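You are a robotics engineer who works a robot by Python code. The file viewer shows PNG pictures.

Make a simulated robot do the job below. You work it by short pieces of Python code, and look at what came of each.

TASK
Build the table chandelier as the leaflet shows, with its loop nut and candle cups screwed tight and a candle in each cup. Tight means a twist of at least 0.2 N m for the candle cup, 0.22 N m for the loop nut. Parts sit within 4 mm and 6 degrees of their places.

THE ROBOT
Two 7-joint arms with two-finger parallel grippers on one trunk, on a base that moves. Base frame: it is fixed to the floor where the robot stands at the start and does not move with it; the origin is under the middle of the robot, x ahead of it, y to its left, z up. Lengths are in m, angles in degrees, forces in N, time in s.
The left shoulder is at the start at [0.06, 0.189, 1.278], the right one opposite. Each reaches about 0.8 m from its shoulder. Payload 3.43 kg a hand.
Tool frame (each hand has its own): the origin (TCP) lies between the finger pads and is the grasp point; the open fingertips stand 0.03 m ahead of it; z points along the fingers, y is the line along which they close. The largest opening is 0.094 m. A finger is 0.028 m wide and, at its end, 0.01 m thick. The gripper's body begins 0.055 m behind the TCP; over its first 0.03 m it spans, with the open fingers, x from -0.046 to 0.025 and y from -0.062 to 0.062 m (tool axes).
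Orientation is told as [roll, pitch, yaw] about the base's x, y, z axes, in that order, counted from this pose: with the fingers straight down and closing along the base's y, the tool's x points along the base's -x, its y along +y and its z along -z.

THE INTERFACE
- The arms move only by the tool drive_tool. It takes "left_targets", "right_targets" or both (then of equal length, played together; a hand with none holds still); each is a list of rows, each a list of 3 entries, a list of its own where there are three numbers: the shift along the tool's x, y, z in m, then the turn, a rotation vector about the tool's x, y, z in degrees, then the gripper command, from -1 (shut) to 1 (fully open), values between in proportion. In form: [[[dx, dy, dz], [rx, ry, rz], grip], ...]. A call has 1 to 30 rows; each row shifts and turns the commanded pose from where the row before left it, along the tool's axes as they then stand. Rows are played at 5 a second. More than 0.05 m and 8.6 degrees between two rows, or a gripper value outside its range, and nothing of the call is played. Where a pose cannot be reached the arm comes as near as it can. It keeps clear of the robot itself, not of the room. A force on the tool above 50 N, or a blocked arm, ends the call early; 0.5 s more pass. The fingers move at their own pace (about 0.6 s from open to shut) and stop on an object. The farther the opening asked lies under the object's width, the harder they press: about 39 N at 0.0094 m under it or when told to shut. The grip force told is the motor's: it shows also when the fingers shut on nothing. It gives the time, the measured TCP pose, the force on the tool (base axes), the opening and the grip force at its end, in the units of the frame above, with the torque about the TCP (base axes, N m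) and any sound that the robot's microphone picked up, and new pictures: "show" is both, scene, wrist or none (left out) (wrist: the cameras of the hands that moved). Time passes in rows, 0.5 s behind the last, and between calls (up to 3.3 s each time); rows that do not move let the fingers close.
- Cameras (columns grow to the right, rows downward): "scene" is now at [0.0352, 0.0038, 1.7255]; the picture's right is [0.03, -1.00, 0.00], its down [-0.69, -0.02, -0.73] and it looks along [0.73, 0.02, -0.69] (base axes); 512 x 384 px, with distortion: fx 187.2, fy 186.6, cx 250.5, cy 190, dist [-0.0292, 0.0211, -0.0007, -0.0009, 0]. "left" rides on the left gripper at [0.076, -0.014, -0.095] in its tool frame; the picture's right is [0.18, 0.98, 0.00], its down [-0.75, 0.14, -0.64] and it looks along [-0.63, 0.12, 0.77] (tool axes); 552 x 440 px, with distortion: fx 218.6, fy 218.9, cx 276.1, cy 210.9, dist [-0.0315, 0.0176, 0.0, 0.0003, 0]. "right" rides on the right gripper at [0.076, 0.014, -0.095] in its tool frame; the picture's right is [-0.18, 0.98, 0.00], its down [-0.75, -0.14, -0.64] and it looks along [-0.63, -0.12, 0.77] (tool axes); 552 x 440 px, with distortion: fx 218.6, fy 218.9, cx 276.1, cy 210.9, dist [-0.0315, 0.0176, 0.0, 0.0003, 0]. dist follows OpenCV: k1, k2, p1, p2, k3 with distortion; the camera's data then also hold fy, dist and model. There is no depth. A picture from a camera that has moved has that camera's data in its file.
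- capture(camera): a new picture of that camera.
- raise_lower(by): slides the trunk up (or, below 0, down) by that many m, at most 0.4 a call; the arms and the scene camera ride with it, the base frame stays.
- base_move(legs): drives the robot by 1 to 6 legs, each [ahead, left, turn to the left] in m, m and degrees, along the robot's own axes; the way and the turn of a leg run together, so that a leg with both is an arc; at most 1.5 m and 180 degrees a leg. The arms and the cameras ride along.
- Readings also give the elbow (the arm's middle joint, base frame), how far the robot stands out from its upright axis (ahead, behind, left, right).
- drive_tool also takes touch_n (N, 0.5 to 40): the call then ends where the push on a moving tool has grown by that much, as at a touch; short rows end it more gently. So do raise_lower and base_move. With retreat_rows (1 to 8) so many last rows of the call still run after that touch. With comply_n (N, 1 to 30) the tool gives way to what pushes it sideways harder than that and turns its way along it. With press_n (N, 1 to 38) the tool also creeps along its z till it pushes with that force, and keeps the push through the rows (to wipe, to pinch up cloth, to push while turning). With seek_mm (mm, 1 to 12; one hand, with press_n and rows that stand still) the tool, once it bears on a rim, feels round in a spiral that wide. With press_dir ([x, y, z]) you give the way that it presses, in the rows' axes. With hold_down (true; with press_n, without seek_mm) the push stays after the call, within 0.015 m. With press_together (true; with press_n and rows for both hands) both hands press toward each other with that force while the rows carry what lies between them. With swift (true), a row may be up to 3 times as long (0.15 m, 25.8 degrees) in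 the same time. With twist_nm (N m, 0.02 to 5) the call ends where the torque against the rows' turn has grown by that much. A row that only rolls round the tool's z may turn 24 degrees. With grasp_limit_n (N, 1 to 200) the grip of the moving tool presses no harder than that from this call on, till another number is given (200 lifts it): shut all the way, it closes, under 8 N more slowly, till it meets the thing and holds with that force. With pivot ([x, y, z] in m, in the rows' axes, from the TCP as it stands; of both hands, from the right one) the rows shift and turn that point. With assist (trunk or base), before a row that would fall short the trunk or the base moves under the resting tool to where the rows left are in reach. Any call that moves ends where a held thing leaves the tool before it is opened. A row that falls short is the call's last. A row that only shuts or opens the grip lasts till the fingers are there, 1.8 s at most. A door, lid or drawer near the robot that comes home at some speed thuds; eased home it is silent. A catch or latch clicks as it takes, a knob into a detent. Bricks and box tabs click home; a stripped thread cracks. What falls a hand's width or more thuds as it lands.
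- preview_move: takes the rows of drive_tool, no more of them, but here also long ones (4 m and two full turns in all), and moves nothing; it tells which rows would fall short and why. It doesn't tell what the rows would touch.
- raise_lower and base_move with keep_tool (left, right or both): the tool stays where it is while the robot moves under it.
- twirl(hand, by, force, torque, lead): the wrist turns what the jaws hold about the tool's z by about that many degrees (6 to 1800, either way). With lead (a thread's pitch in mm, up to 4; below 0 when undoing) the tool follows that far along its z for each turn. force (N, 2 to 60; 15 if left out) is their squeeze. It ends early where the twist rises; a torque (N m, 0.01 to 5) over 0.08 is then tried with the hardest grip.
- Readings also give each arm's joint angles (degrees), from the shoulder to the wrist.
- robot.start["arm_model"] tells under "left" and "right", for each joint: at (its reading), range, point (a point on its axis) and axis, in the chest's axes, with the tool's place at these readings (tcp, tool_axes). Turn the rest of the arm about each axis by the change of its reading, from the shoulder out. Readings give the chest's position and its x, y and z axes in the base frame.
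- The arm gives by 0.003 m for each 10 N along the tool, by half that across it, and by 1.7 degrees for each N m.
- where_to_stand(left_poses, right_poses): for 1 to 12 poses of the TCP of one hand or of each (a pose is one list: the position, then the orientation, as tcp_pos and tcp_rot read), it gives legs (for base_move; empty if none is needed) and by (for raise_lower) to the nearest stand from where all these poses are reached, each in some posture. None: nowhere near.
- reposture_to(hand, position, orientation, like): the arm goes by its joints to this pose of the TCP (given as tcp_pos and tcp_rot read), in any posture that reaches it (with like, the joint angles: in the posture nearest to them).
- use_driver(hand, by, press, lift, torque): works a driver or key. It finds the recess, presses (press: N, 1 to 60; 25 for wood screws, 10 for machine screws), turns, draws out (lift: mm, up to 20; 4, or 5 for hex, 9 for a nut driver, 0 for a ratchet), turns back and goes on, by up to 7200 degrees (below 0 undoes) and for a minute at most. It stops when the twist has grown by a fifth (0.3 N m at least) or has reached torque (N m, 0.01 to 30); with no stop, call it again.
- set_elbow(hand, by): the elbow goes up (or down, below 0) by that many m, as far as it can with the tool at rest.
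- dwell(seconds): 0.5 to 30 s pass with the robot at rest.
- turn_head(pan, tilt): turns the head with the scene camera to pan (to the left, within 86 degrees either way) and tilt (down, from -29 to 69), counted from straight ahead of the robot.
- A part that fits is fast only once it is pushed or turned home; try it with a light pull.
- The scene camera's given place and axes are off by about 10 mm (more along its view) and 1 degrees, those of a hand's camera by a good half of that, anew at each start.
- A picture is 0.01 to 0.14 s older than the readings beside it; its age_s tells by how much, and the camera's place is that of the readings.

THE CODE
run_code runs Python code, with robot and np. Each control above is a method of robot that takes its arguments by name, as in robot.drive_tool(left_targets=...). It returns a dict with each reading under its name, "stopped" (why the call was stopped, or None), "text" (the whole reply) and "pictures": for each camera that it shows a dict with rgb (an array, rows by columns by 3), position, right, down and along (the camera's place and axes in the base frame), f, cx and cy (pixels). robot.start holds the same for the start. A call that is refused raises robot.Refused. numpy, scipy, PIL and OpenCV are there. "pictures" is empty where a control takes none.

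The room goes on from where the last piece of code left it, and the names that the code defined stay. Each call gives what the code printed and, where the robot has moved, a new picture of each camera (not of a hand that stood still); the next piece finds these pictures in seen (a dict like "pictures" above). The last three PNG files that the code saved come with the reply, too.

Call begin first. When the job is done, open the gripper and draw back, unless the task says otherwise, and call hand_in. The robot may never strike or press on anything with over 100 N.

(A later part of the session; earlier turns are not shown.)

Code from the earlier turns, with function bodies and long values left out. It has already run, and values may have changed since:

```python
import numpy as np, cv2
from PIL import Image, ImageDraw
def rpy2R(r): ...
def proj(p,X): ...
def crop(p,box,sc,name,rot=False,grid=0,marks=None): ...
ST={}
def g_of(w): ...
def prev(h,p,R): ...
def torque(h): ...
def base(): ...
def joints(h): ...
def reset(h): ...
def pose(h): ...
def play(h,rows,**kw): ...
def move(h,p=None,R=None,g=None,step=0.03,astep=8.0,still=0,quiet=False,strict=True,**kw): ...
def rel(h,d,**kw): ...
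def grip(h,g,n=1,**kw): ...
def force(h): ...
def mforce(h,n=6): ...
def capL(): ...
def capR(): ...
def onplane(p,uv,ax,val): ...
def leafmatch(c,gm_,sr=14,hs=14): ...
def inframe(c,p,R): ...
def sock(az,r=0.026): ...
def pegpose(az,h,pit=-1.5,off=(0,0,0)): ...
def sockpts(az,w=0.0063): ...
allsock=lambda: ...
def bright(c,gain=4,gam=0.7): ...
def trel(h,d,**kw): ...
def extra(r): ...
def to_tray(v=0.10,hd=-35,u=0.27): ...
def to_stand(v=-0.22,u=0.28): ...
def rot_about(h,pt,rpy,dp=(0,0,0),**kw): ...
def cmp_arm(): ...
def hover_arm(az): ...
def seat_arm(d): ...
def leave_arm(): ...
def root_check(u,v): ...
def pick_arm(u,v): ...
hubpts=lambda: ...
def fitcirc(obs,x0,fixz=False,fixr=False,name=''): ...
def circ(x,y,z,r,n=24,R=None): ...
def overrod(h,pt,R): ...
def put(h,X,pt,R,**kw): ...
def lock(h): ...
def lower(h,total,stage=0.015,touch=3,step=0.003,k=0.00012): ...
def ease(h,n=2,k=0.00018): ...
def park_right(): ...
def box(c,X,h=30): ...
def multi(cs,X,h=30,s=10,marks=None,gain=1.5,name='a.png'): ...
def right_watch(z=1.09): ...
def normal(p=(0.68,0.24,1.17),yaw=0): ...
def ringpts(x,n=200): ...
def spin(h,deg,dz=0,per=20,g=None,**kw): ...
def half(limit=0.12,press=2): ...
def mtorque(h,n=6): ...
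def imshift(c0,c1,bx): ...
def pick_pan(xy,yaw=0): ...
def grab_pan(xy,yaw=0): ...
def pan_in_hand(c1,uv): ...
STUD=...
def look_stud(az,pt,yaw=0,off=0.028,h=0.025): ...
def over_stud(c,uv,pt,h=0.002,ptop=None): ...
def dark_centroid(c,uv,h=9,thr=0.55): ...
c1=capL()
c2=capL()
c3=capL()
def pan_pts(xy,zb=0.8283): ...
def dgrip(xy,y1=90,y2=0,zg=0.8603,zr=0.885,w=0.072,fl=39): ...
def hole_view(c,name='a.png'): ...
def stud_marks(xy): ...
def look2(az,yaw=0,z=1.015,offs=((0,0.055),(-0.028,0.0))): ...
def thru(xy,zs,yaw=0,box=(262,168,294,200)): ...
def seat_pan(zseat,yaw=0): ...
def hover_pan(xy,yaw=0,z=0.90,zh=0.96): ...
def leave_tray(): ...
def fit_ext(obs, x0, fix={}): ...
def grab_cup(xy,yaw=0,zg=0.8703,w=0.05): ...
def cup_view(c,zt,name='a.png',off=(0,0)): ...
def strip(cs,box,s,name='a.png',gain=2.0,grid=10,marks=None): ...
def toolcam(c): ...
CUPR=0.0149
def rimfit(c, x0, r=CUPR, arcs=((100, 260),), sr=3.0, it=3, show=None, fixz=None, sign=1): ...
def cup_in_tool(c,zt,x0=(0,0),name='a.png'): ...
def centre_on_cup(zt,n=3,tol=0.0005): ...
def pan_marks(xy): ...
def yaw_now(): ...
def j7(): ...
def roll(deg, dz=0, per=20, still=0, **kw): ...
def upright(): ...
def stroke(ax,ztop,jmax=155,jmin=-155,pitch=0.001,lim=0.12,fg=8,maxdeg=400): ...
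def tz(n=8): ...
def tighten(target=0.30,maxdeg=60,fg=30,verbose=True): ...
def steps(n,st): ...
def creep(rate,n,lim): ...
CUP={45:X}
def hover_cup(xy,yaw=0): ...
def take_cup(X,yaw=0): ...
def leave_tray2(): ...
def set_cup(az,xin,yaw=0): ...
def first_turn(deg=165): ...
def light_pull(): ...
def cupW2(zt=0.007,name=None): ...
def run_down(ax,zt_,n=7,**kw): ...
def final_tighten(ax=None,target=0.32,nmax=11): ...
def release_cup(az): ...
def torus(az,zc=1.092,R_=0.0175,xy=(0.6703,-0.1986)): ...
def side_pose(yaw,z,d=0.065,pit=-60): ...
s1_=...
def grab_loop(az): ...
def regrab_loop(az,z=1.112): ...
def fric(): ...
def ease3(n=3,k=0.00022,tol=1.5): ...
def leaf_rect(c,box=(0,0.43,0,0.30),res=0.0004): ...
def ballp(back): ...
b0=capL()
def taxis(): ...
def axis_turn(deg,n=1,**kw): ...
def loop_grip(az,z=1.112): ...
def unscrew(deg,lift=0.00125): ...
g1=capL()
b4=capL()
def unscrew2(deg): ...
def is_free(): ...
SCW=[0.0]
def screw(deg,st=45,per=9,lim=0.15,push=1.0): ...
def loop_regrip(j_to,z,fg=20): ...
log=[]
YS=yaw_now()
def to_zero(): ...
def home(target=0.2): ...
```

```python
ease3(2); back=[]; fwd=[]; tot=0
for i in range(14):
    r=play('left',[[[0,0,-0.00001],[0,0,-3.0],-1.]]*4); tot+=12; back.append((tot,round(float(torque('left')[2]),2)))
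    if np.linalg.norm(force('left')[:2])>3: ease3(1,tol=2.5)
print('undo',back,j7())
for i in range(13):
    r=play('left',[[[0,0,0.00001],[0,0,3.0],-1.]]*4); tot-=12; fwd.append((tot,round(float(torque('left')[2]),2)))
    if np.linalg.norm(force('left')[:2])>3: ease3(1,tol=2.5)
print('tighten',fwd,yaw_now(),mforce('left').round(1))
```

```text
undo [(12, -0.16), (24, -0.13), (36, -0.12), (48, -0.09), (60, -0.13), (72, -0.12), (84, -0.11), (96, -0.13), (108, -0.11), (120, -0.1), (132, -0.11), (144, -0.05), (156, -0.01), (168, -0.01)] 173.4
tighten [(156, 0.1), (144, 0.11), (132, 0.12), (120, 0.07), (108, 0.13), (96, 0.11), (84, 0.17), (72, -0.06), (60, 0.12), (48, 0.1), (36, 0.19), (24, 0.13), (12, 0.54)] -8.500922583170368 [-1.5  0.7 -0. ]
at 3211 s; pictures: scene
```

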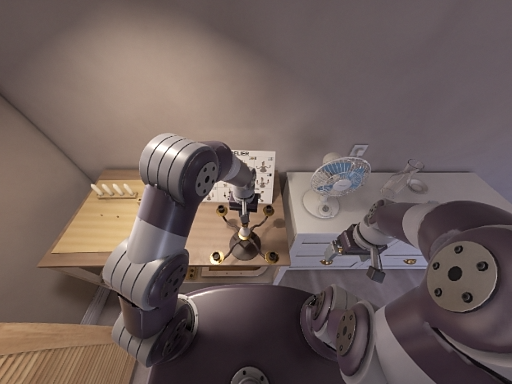

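```python
print({k:v for k,v in extra(ST).items() if k!='arm_model'}); print(round(tz(6),2),yaw_now())
def cupmarks(): return np.vstack([np.vstack([circ(*STUD[a],0.960,0.028,n=16),circ(*STUD[a],0.9885,CUPR,n=12)]) for a in STUD])
ims=[]
for c_ in(b0,b4,s1_,g1):
    u,v=proj(c_,np.r_[STUD[-135],0.97]).astype(int); u2,v2=proj(c_,np.r_[STUD[-45],0.97]).astype(int)
    a=crop(bright(c_,1.8,0.8),(u-32,v-30,u+32,v+30),7,None,rot=True,marks=proj(c_,cupmarks())); b=crop(bright(c_,1.8,0.8),(u2-32,v2-30,u2+32,v2+30),7,None,rot=True,marks=proj(c_,cupmarks()))
    ims.append(np.vstack([np.array(a),np.array(b)]))
Image.fromarray(np.hstack(ims)).save('a.png')
```

```text
{'left hand out of reach, approached as far as the arm can': 'row 1 (row 1: joint 7 at its end (1 is at the shoulder); short by 0.002 m and 4.0 degrees)', 'the left tool went since the first touch': [0.0002, -0.0006, 0.0], 'right hand out of reach, approached as far as the arm can': 'row 1'}
0.42 -8.500922583170368
at 3212 s; pictures: scene, a.png
```

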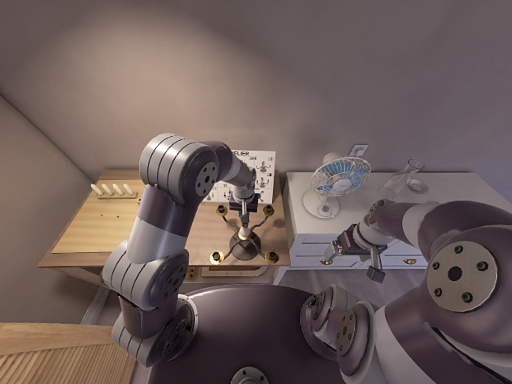

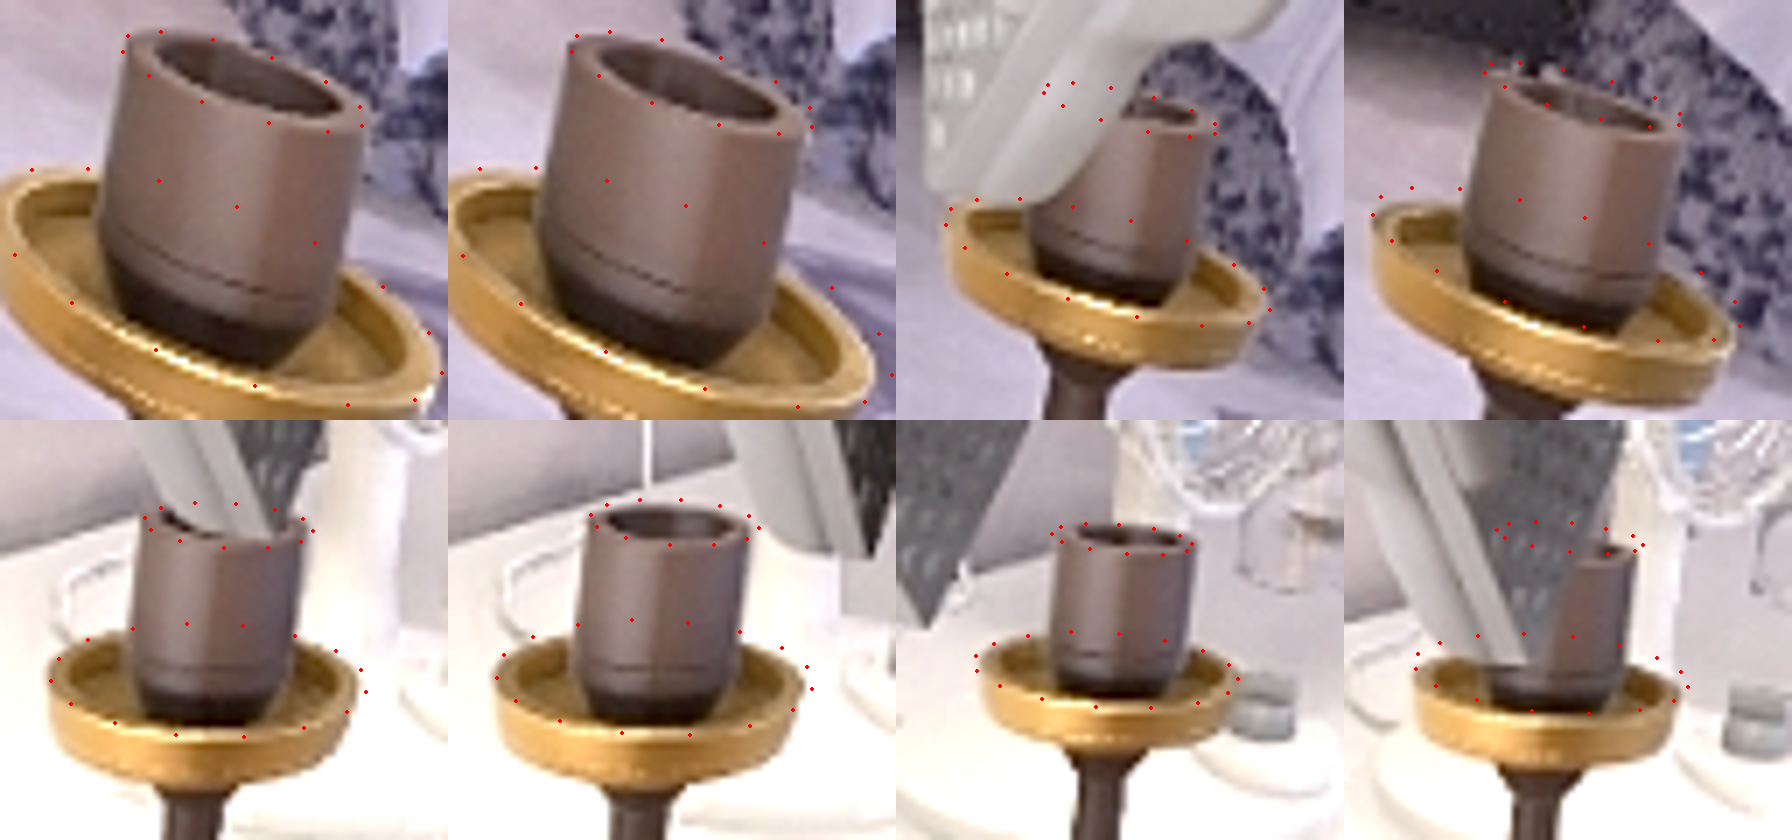

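```python
print(pose('left'), base())
r=grip('left',g_of(0.014)); r=grip('left',g_of(0.04))
print(pose('left'), mforce('left') if 'mforce' in globals() else None)
```

```text
(array([ 0.6707, -0.1994,  1.1117]), array([[-0.989 ,  0.1478, -0.0032],
       [ 0.1478,  0.989 , -0.0083],
       [ 0.002 , -0.0087, -1.    ]])) (array([ 0.271, -0.217]), -0.5)
left pos [ 0.6717 -0.1994  1.1116] rot [-0.6  0.  -8.6] Fm [-0.7  0.1 -0.5] T [0.   0.01 0.01] w 0.0137 gf 0.0 stop: None 
left pos [ 0.672  -0.1988  1.1115] rot [-0.6  0.1 -8.5] Fm [-0.2  0.1 -0. ] T [0.   0.01 0.02] w 0.0397 gf 0.1 stop: None 
(array([ 0.672 , -0.1988,  1.1115]), array([[-0.9889,  0.1485, -0.0027],
       [ 0.1485,  0.9889, -0.0105],
       [ 0.0011, -0.0108, -0.9999]])) [-0.0795  0.0131 -0.1   ]
at 3215 s; pictures: scene, left
```

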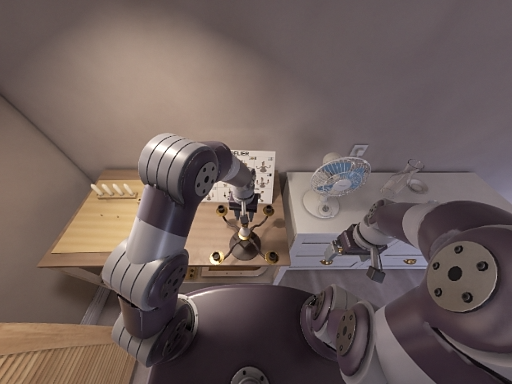

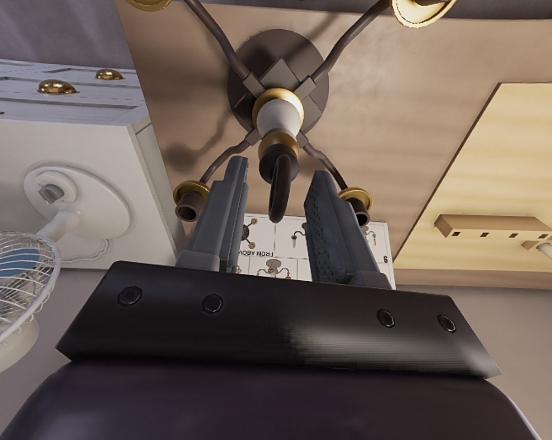

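```python
p,R=pose('left')
move('left',[p[0],p[1],1.17],R)
import inspect
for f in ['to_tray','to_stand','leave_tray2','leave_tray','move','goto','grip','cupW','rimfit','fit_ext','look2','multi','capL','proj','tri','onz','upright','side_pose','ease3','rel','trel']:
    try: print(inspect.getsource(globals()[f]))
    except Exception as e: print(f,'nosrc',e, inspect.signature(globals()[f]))
print(STUD,CUP)
```

```text
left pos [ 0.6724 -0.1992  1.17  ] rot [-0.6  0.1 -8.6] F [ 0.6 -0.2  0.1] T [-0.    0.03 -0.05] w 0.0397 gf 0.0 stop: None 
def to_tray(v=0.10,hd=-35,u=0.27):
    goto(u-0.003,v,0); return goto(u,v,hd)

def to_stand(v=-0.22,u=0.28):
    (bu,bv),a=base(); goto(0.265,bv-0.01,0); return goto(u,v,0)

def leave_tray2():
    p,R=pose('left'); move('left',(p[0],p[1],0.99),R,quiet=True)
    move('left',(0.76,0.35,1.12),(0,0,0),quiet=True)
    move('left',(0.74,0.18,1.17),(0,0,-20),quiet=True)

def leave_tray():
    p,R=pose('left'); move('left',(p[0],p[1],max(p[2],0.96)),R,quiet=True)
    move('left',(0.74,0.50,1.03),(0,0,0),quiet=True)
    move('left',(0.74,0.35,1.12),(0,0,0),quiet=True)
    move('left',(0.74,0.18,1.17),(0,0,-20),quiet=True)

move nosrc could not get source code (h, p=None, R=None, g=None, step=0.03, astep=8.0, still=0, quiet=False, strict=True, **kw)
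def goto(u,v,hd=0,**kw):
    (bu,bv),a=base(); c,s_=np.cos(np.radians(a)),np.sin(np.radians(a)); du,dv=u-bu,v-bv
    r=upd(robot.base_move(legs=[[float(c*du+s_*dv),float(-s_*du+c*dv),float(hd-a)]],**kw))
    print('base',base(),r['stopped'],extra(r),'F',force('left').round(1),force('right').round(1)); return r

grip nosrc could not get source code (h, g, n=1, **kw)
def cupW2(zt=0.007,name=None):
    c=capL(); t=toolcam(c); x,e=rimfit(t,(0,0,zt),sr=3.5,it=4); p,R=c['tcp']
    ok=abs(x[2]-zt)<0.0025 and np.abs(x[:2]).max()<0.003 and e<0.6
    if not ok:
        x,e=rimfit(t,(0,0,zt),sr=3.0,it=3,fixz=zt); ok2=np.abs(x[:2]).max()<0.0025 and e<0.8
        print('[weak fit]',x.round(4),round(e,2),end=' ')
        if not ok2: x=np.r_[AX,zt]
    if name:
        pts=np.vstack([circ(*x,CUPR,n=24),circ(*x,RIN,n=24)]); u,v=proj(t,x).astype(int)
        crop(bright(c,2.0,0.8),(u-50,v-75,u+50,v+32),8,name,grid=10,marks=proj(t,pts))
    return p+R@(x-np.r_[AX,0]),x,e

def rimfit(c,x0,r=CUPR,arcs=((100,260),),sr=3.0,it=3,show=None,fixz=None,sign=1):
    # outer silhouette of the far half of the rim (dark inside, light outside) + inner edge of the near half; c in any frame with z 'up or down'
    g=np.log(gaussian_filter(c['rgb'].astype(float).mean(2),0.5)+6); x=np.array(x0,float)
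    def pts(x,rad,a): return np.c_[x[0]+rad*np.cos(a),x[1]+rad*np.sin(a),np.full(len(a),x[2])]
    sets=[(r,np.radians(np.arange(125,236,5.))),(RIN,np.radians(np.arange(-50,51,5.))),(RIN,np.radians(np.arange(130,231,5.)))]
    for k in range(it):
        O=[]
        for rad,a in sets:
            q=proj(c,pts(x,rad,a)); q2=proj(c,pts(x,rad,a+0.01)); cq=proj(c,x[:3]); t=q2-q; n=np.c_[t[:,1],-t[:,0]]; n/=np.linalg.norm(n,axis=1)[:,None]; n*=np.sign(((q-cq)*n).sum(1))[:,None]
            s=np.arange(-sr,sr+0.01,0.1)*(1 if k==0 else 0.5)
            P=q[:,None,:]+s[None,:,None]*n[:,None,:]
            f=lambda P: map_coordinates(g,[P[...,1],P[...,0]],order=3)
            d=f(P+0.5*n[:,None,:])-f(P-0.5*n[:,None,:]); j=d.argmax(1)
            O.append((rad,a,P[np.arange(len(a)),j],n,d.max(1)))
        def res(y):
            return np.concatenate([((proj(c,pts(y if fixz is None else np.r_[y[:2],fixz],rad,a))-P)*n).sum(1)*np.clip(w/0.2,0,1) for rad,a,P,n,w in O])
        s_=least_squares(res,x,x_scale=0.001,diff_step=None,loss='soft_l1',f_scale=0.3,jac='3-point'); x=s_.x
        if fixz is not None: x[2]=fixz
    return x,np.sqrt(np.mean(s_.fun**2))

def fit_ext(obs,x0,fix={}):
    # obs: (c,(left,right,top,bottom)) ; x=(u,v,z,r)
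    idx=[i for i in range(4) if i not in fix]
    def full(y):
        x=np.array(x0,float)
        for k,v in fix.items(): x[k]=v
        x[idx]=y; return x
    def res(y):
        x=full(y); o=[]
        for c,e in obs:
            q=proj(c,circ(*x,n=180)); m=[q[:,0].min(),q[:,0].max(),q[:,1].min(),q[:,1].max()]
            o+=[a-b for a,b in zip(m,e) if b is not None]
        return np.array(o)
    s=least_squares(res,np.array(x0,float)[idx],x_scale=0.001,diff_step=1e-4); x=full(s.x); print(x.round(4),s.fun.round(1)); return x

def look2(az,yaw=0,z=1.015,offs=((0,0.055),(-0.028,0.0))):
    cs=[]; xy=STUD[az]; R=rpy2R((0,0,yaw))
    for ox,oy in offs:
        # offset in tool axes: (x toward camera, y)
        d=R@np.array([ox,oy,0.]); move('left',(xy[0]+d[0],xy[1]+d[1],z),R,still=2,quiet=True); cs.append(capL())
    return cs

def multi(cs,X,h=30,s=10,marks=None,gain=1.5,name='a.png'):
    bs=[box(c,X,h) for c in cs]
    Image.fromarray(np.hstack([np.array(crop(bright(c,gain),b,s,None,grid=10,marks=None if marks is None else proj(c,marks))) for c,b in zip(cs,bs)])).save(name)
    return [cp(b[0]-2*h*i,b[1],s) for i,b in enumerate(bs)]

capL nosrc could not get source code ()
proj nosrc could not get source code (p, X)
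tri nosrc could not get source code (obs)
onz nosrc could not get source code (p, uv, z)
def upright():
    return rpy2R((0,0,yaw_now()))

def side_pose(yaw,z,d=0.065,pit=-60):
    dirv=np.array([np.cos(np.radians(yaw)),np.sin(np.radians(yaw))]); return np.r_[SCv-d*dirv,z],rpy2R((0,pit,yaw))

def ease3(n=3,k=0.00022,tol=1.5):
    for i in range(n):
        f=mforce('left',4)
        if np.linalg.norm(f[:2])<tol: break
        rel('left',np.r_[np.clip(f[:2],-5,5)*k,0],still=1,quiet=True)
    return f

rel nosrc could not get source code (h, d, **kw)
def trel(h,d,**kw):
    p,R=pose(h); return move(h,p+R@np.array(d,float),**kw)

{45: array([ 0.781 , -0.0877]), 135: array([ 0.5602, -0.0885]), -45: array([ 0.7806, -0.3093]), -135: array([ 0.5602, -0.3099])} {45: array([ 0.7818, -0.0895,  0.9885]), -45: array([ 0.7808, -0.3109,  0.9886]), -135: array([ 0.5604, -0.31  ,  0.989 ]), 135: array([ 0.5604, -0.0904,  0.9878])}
at 3216 s; pictures: scene, left
```

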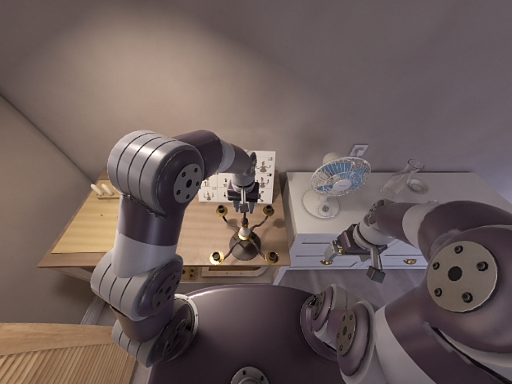

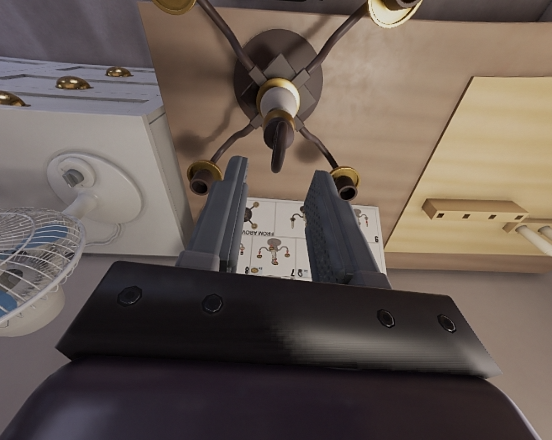

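```python
move('left',(0.66,0.05,1.17),(0,0,-10),quiet=True)
to_tray(0.12)
print(pose('left'),joints('left') if 'joints' in globals() else None)
```

```text
base (array([0.262, 0.131]), -0.2) None {} F [ 0.6 -0.7 -1.4] [0.3 0.4 0.1]
base (array([0.272, 0.114]), -36.1) None {} F [ 0.5  0.  -0.1] [-0.4 -0.8 -0.1]
[13.6, 13.1, 10.6, 114.5, 0.6, 42.2, -23.2] elbow [0.552 0.18  1.551] chest z 1.2642
(array([0.7414, 0.1037, 1.1667]), array([[-0.7021,  0.712 , -0.0099],
       [ 0.712 ,  0.7022, -0.0024],
       [ 0.0052, -0.0087, -0.9999]])) None
at 3223 s; pictures: scene, right, left
```

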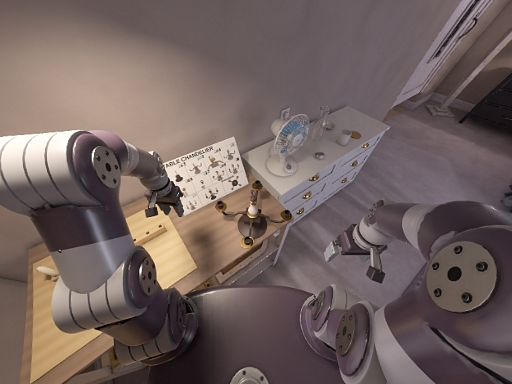

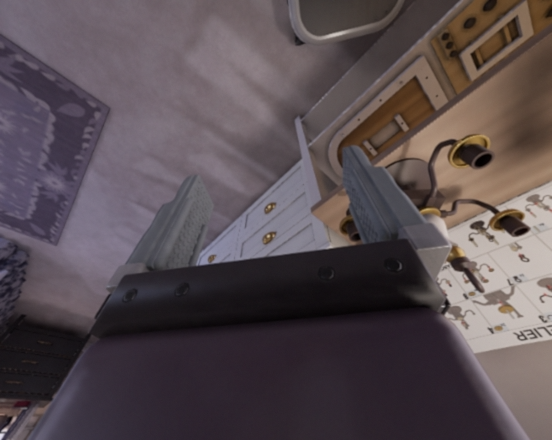

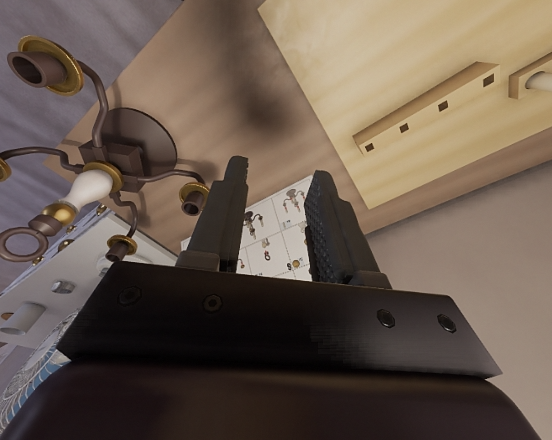

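```python
CAND=[np.array(x) for x in [(0.9655,0.457),(0.9641,0.5145),(0.9625,0.572),(0.961,0.6295)]]
move('left',(0.78,0.35,1.08),(0,0,0),quiet=True)
for i,c in enumerate(CAND):
    for pit in (-20,-30,-40):
        for z in (0.905,0.96):
            print(i,pit,z,end=' '); prev('left',(c[0],c[1],z),rpy2R((0,pit,15)))
```

```text
0 -20 0.905 every row is in reach
0 -20 0.96 every row is in reach
0 -30 0.905 every row is in reach
0 -30 0.96 every row is in reach
0 -40 0.905 every row is in reach
0 -40 0.96 every row is in reach
1 -20 0.905 every row is in reach
1 -20 0.96 every row is in reach
1 -30 0.905 every row is in reach
1 -30 0.96 every row is in reach
1 -40 0.905 every row is in reach
1 -40 0.96 every row is in reach
2 -20 0.905 every row is in reach
2 -20 0.96 every row is in reach
2 -30 0.905 every row is in reach
2 -30 0.96 every row is in reach
2 -40 0.905 every row is in reach
2 -40 0.96 every row is in reach
3 -20 0.905 left hand would fall short: row 10 (row 10: the arm is stretched; short by 0.029 m and 2.0 degrees; no clear posture reaches the last pose from here; it does with the base 0.071 m ahead and 0.071 to the left; with assist the robot looks for a place from which the rows are in reach)
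3 -20 0.96 left hand would fall short: row 10 (row 10: joint 6 at its end (1 is at the shoulder); short by 0.014 m and 1.0 degrees; no clear posture reaches the last pose from here; it does with the base 0.071 m ahead and 0.071 to the left; it does with the tool turned by [28.0, -8.0, 7.0] degrees about the base axes; with assist the robot looks for a place from which the rows are in reach)
3 -30 0.905 every row is in reach
3 -30 0.96 every row is in reach
3 -40 0.905 every row is in reach
3 -40 0.96 every row is in reach
at 3226 s; pictures: scene, left
```

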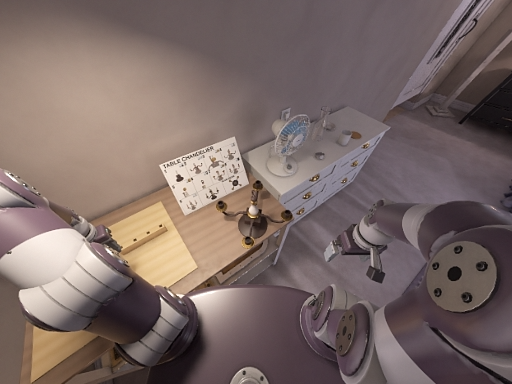

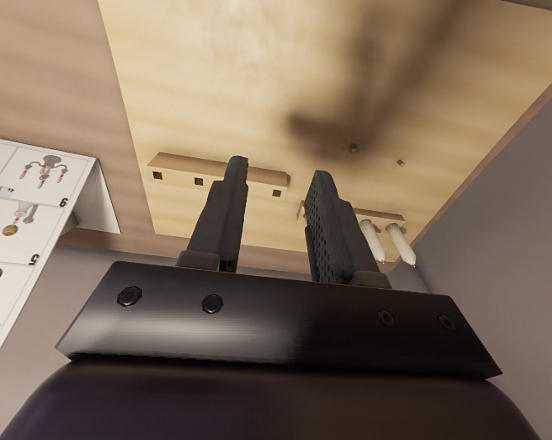

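```python
Rc=rpy2R((0,-20,0))
grip('left',g_of(0.045))
move('left',(0.90,0.457,0.985),Rc,quiet=True); reset('left'); capL()
move('left',(0.92,0.457,0.96),Rc,still=2); c1=capL()
move('left',(0.92,0.485,0.96),Rc,still=2); c2=capL()
move('left',(0.92,0.41,0.96),Rc,still=2); c3=capL()
Image.fromarray(np.hstack([c['rgb'] for c in (c1,c2,c3)])).save('a.png')
```

```text
left pos [0.7799 0.3519 1.0773] rot [-0.2  0.1  0.2] Fm [0.1 0.  0.2] T [-0.03 -0.02  0.01] w 0.045 gf 0.0 stop: None 
Traceback (most recent call last):
  File "code263", line 3, in <module>
    move('left',(0.90,0.457,0.985),Rc,quiet=True); reset('left'); capL()
                                                                  ~~~~^^
TypeError: 'numpy.ndarray' object is not callable
at 3228 s; pictures: scene, left
```

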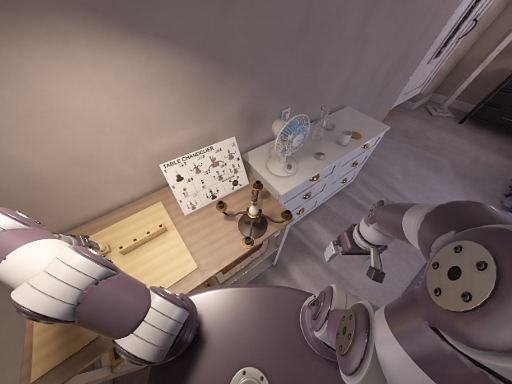

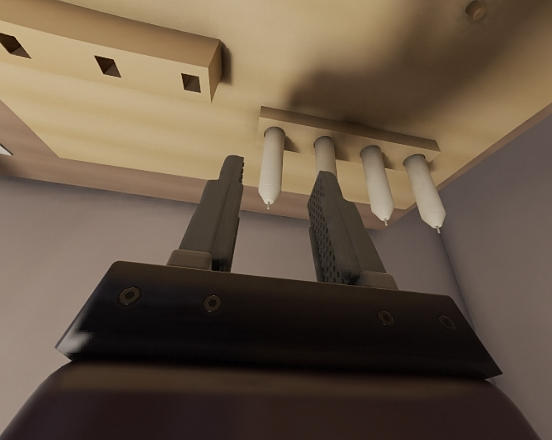

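```python
import dis,types
for n,f in list(globals().items()):
    if isinstance(f,types.FunctionType) and f.__globals__ is globals():
        def names(co):
            s=set(co.co_names)
            for k in co.co_consts:
                if isinstance(k,types.CodeType): s|=names(k)
            return s
        if 'Rc' in names(f.__code__): print(n)
dis.dis(capL)
```

```text
ray
proj
warp
adj
BA
avgpose
fix
shot
leafmatch
 62           RESUME                   0
              LOAD_GLOBAL              1 (shot + NULL)
              LOAD_CONST               1 ('left')
              CALL                     1
              RETURN_VALUE
at 3228 s; pictures: none, as the robot has not moved
```

```python
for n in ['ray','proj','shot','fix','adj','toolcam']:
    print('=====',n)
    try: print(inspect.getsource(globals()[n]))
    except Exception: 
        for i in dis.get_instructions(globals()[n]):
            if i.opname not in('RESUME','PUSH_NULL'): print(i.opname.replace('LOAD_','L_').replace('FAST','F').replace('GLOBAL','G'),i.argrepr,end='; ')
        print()
```

```text
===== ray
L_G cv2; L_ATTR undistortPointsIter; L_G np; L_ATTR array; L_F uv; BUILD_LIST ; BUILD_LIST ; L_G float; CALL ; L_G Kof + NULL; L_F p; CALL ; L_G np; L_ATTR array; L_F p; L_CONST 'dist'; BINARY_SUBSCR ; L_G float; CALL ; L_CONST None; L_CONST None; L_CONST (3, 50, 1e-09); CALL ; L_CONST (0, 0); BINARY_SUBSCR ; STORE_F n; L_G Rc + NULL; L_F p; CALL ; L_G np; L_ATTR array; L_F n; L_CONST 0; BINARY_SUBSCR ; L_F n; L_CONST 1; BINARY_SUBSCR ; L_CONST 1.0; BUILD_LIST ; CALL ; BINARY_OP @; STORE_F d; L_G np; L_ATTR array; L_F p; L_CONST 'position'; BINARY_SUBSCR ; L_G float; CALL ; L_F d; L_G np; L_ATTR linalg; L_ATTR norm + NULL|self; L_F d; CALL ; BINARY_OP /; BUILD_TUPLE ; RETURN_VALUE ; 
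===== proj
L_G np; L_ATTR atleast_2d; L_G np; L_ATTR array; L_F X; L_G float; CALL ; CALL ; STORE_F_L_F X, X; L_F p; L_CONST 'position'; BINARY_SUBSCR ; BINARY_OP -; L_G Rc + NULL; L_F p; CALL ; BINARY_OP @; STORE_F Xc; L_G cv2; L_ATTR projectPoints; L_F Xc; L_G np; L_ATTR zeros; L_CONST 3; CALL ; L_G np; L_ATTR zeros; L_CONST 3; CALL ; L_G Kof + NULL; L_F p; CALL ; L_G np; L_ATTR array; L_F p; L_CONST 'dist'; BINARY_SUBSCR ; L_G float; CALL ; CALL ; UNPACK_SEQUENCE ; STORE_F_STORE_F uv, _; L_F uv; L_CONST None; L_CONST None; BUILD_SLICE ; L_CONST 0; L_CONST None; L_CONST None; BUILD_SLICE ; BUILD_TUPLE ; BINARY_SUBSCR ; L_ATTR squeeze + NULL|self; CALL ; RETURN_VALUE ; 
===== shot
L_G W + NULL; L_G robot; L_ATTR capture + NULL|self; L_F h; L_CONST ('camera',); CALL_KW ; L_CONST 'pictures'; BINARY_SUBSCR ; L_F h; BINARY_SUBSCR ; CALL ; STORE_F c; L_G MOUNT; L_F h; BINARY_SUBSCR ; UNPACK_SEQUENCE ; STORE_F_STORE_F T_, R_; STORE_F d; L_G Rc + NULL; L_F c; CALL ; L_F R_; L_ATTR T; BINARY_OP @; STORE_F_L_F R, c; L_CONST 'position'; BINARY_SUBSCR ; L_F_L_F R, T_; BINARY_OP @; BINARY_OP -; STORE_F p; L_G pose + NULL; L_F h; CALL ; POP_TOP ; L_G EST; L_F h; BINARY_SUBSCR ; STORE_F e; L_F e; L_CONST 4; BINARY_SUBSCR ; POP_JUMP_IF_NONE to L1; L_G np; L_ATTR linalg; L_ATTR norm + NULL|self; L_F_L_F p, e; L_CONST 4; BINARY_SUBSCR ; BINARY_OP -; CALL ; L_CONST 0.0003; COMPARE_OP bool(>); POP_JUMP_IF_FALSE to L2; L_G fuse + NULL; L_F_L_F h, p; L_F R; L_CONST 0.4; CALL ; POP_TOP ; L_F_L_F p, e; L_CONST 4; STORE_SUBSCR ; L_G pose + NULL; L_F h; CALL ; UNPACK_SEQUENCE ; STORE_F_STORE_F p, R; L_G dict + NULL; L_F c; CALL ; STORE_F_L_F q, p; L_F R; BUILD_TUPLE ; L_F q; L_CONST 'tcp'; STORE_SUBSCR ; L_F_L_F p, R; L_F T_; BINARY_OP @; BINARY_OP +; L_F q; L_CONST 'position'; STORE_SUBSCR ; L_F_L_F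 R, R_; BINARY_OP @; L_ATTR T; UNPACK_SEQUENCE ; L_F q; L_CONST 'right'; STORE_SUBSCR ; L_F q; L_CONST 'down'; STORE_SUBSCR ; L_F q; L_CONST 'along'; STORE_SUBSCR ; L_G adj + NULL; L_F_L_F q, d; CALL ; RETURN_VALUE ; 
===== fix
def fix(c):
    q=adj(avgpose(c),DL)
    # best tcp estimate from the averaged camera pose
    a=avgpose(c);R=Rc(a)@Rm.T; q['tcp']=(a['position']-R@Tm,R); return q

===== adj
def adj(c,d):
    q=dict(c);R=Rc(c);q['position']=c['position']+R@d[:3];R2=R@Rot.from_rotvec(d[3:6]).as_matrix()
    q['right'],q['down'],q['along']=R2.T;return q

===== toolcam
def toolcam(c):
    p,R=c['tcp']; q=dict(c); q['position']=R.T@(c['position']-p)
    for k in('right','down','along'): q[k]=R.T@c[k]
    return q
at 3228 s; pictures: none, as the robot has not moved
```

```python
def Rc(p): return np.c_[p['right'],p['down'],p['along']]
RP20=rpy2R((0,-20,0))
reset('left'); capL()
move('left',(0.92,0.457,0.965),RP20,still=2); k1=capL()
move('left',(0.92,0.485,0.965),RP20,still=2); k2=capL()
move('left',(0.92,0.39,0.965),RP20,still=2); k3=capL()
def cmarks(xy,r=0.01,zs=(0.84,0.92),top=0.945):
    return np.vstack([circ(xy[0],xy[1],z,r,n=16) for z in zs]+[[xy[0],xy[1],top]])
mk=np.vstack([cmarks(c) for c in CAND])
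multi([k1,k2,k3],np.r_[CAND[0],0.89],h=70,s=4,marks=mk,gain=1.3)
```

```text
left pos [0.921  0.4566 0.9653] rot [  0.  -20.2   0. ] Fm [ 0.8  0.4 -0.1] T [0.02 0.04 0.02] w 0.045 gf 0.1 stop: None 
left pos [0.9203 0.4845 0.965 ] rot [ -0. -20.  -0.] Fm [ 0.   0.5 -0.1] T [0.01 0.01 0.02] w 0.045 gf 0.2 stop: None 
left pos [0.9203 0.39   0.9652] rot [ -0.  -20.1  -0. ] Fm [-0.1 -0.3  0.2] T [-0.01 -0.02 -0.01] w 0.045 gf 0.0 stop: None
at 3232 s; pictures: scene, left, a.png
```

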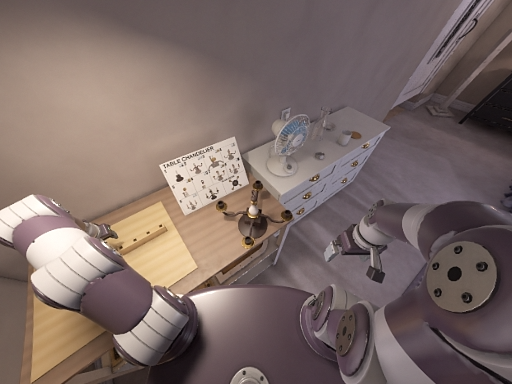

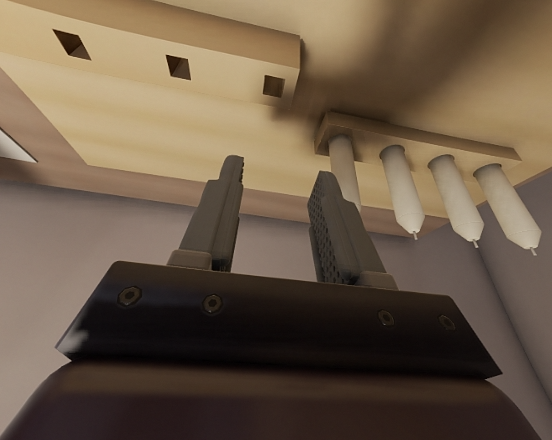

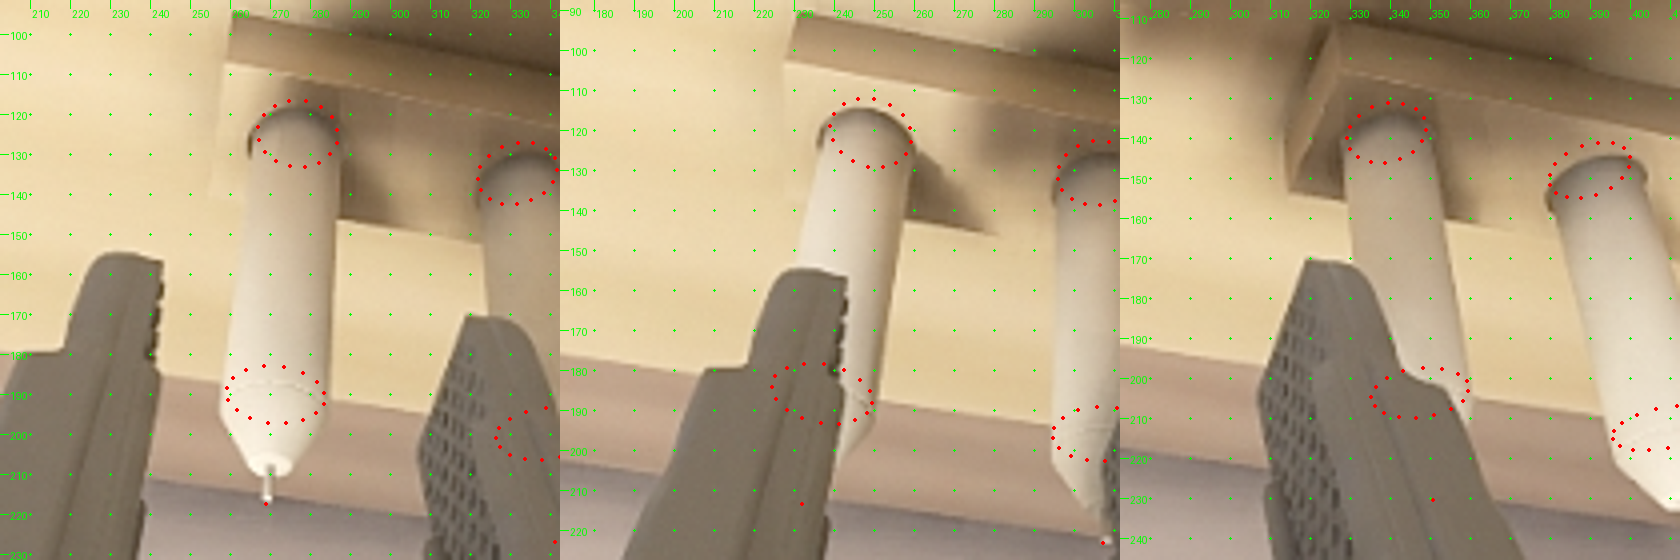

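```python
RY=rpy2R((0,-30,55))
prev('left',(0.94,0.41,0.975),RY)
move('left',(0.94,0.41,0.975),RY,still=2); reset('left'); k4=capL()
print(pose('left')[0])
Image.fromarray(k4['rgb']).resize((1104,880)).save('b.png')
multi([k4],np.r_[CAND[1],0.9],h=90,s=6,marks=mk,gain=1.3)
```

```text
every row is in reach
left pos [0.9413 0.4103 0.9754] rot [  0.  -30.   54.9] Fm [0.4 0.2 0.2] T [ 0.03 -0.01 -0.02] w 0.045 gf 0.0 stop: None 
[0.9413 0.4107 0.9754]
at 3234 s; pictures: scene, left, b.png, a.png
```

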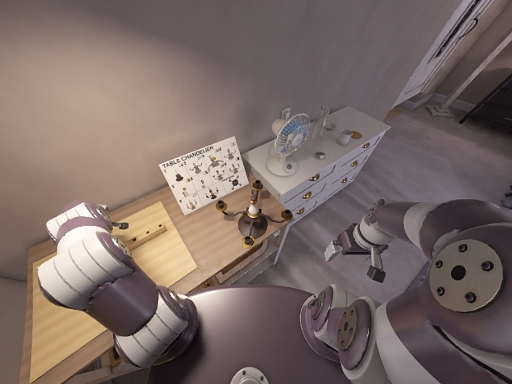

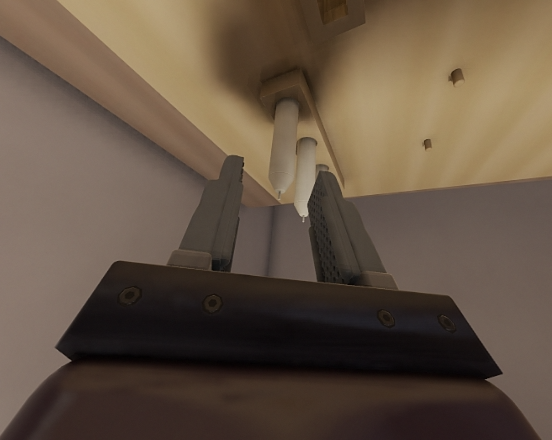

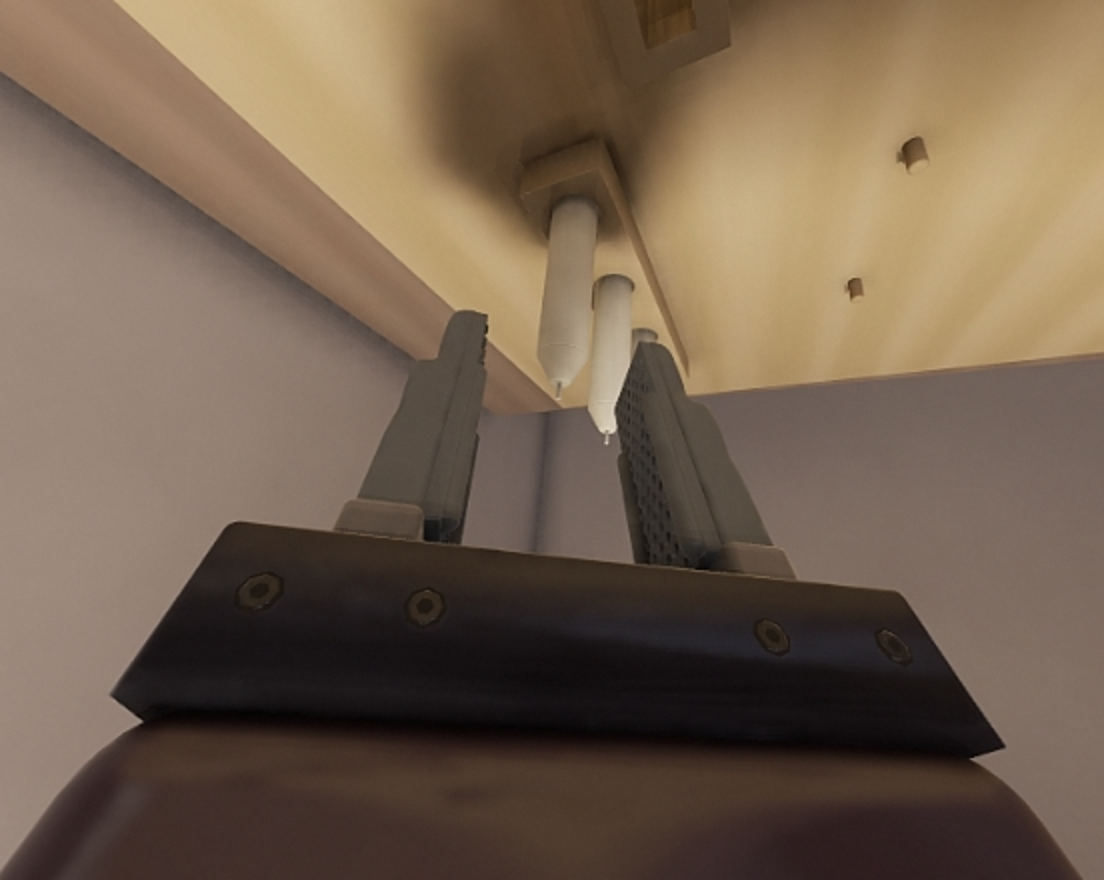

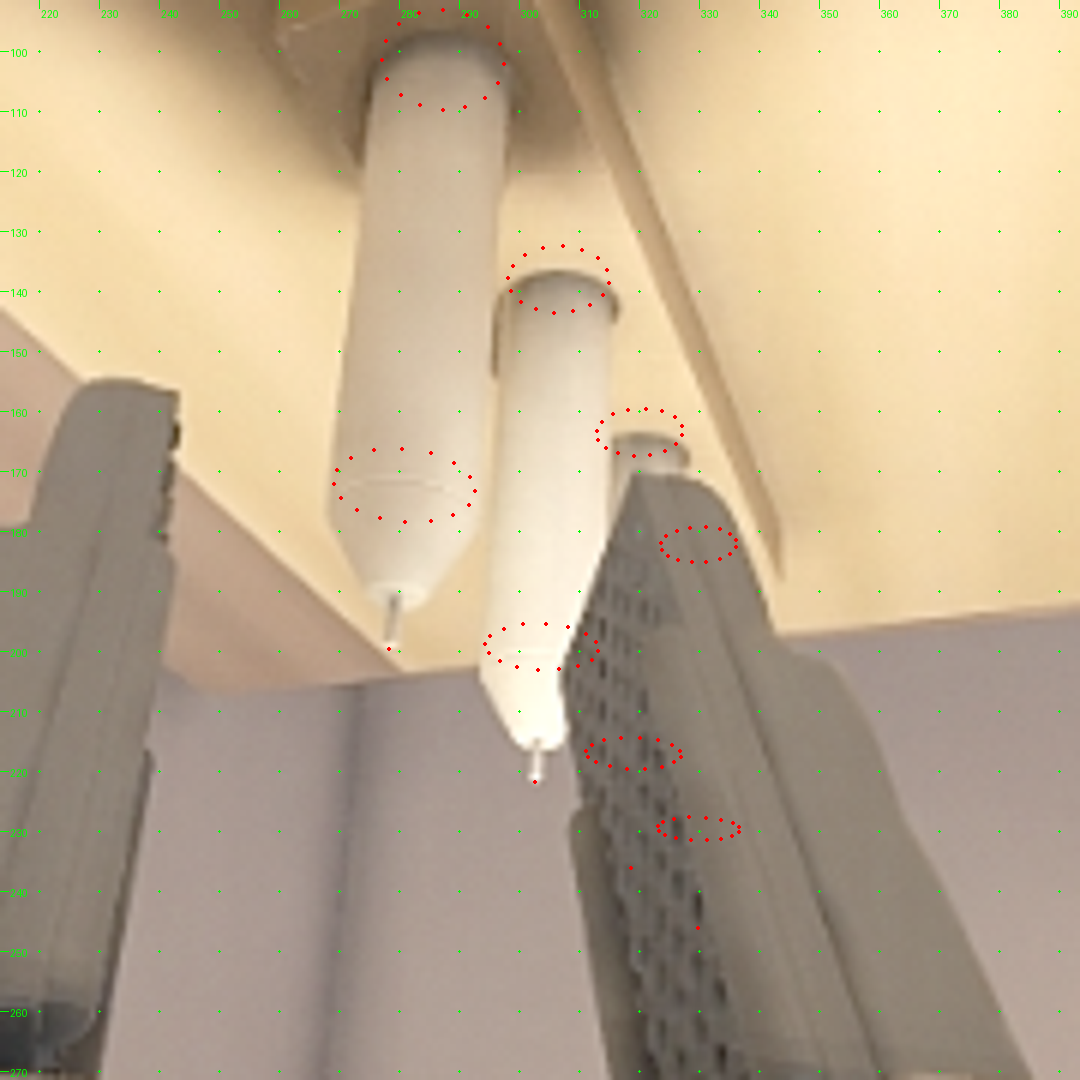

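```python
ZG=0.908
def cand_approach(i,pit=-20,yaw=1.5,off=(0,0)):
    R=rpy2R((0,pit,yaw)); xy=CAND[i]+np.array(off)
    tgt=np.r_[xy,ZG]
    move('left',tgt-R[:,2]*0.075,R,g=g_of(0.036),quiet=True); reset('left'); capL()
    move('left',tgt-R[:,2]*0.06,R,still=1,quiet=True); capL()
    r=move('left',tgt,R,step=0.01,still=2,touch_n=3)
    c=capL()
    multi([c],np.r_[xy,0.89],h=90,s=5,marks=cmarks(xy,0.0105,(0.848,0.925)),gain=1.3)
    return c
move('left',(0.93,0.45,0.99),rpy2R((0,-20,1.5)),quiet=True)
k5=cand_approach(0)
```

```text
left pos [0.9655 0.457  0.9082] rot [ -0.1 -20.    1.4] Fm [-0.4  0.4  0.2] T [-0.   -0.04 -0.01] w 0.0356 gf 0.1 stop: None
at 3241 s; pictures: scene, left, a.png
```

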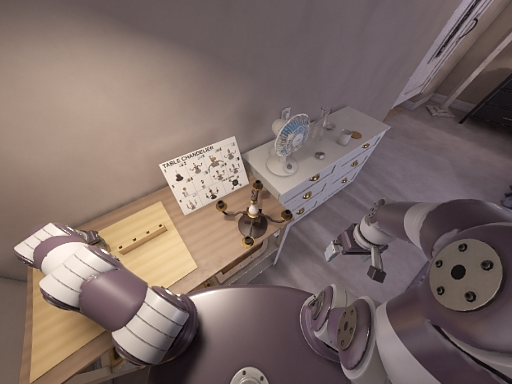

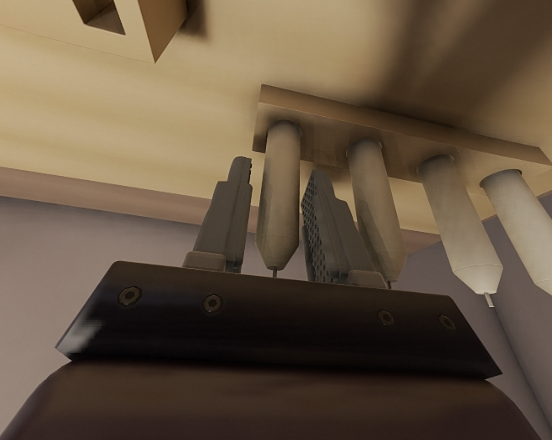

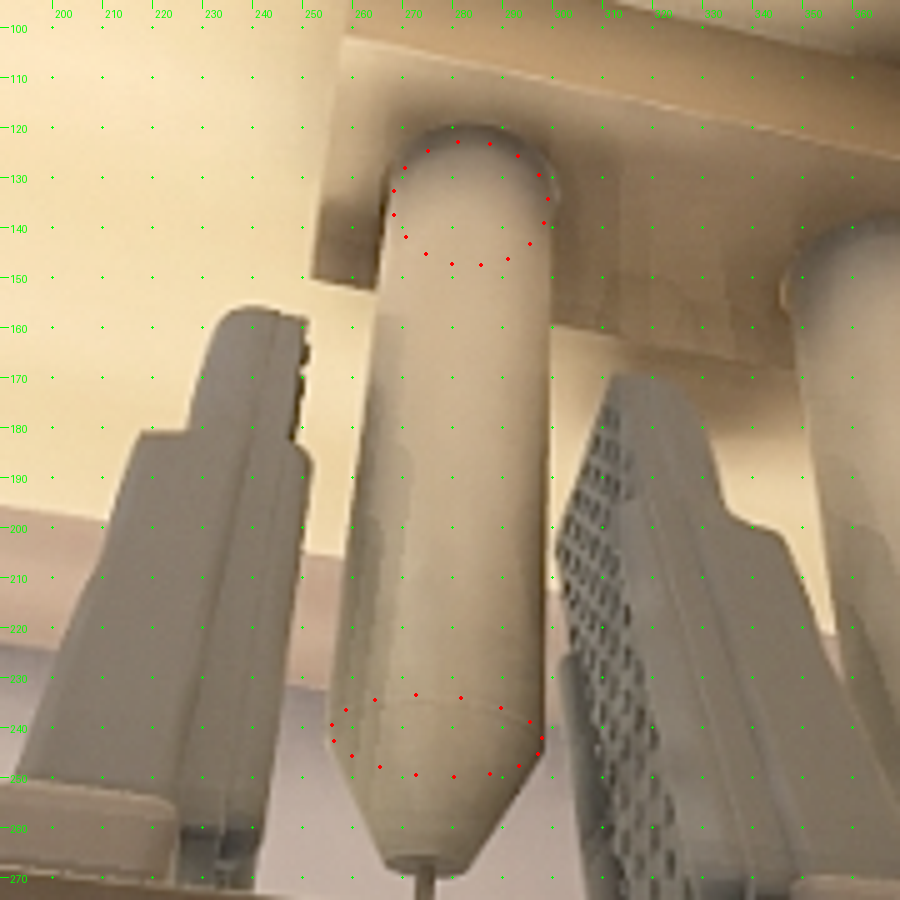

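```python
r=grip('left',-1,n=3,grasp_limit_n=15); k6=capL(); PG,RG=pose('left')
r=rel('left',(0,0,0.03),step=0.005,still=2,touch_n=4)
k7=capL()
r=rel('left',(0,0,0.03),step=0.01,still=2); k8=capL()
strip([k6,k7,k8],(220,90,340,290),4)
```

```text
left pos [0.9655 0.4571 0.9084] rot [ -0.1 -20.    1.5] Fm [ 0.1 -0.   0.4] T [0.05 0.   0.  ] w 0.0213 gf 14.6 stop: None 
left pos [0.9658 0.4572 0.9384] rot [ -0.1 -20.    1.5] Fm [ 0.2 -0.2 -0.2] T [ 0.01 -0.06 -0.01] w 0.0213 gf 14.0 stop: None 
left pos [0.9665 0.4577 0.9684] rot [ -0.1 -20.    1.5] Fm [-0.2 -0.4 -0.2] T [-0.01  0.01  0.02] w 0.0213 gf 14.4 stop: None
at 3246 s; pictures: scene, left, a.png
```

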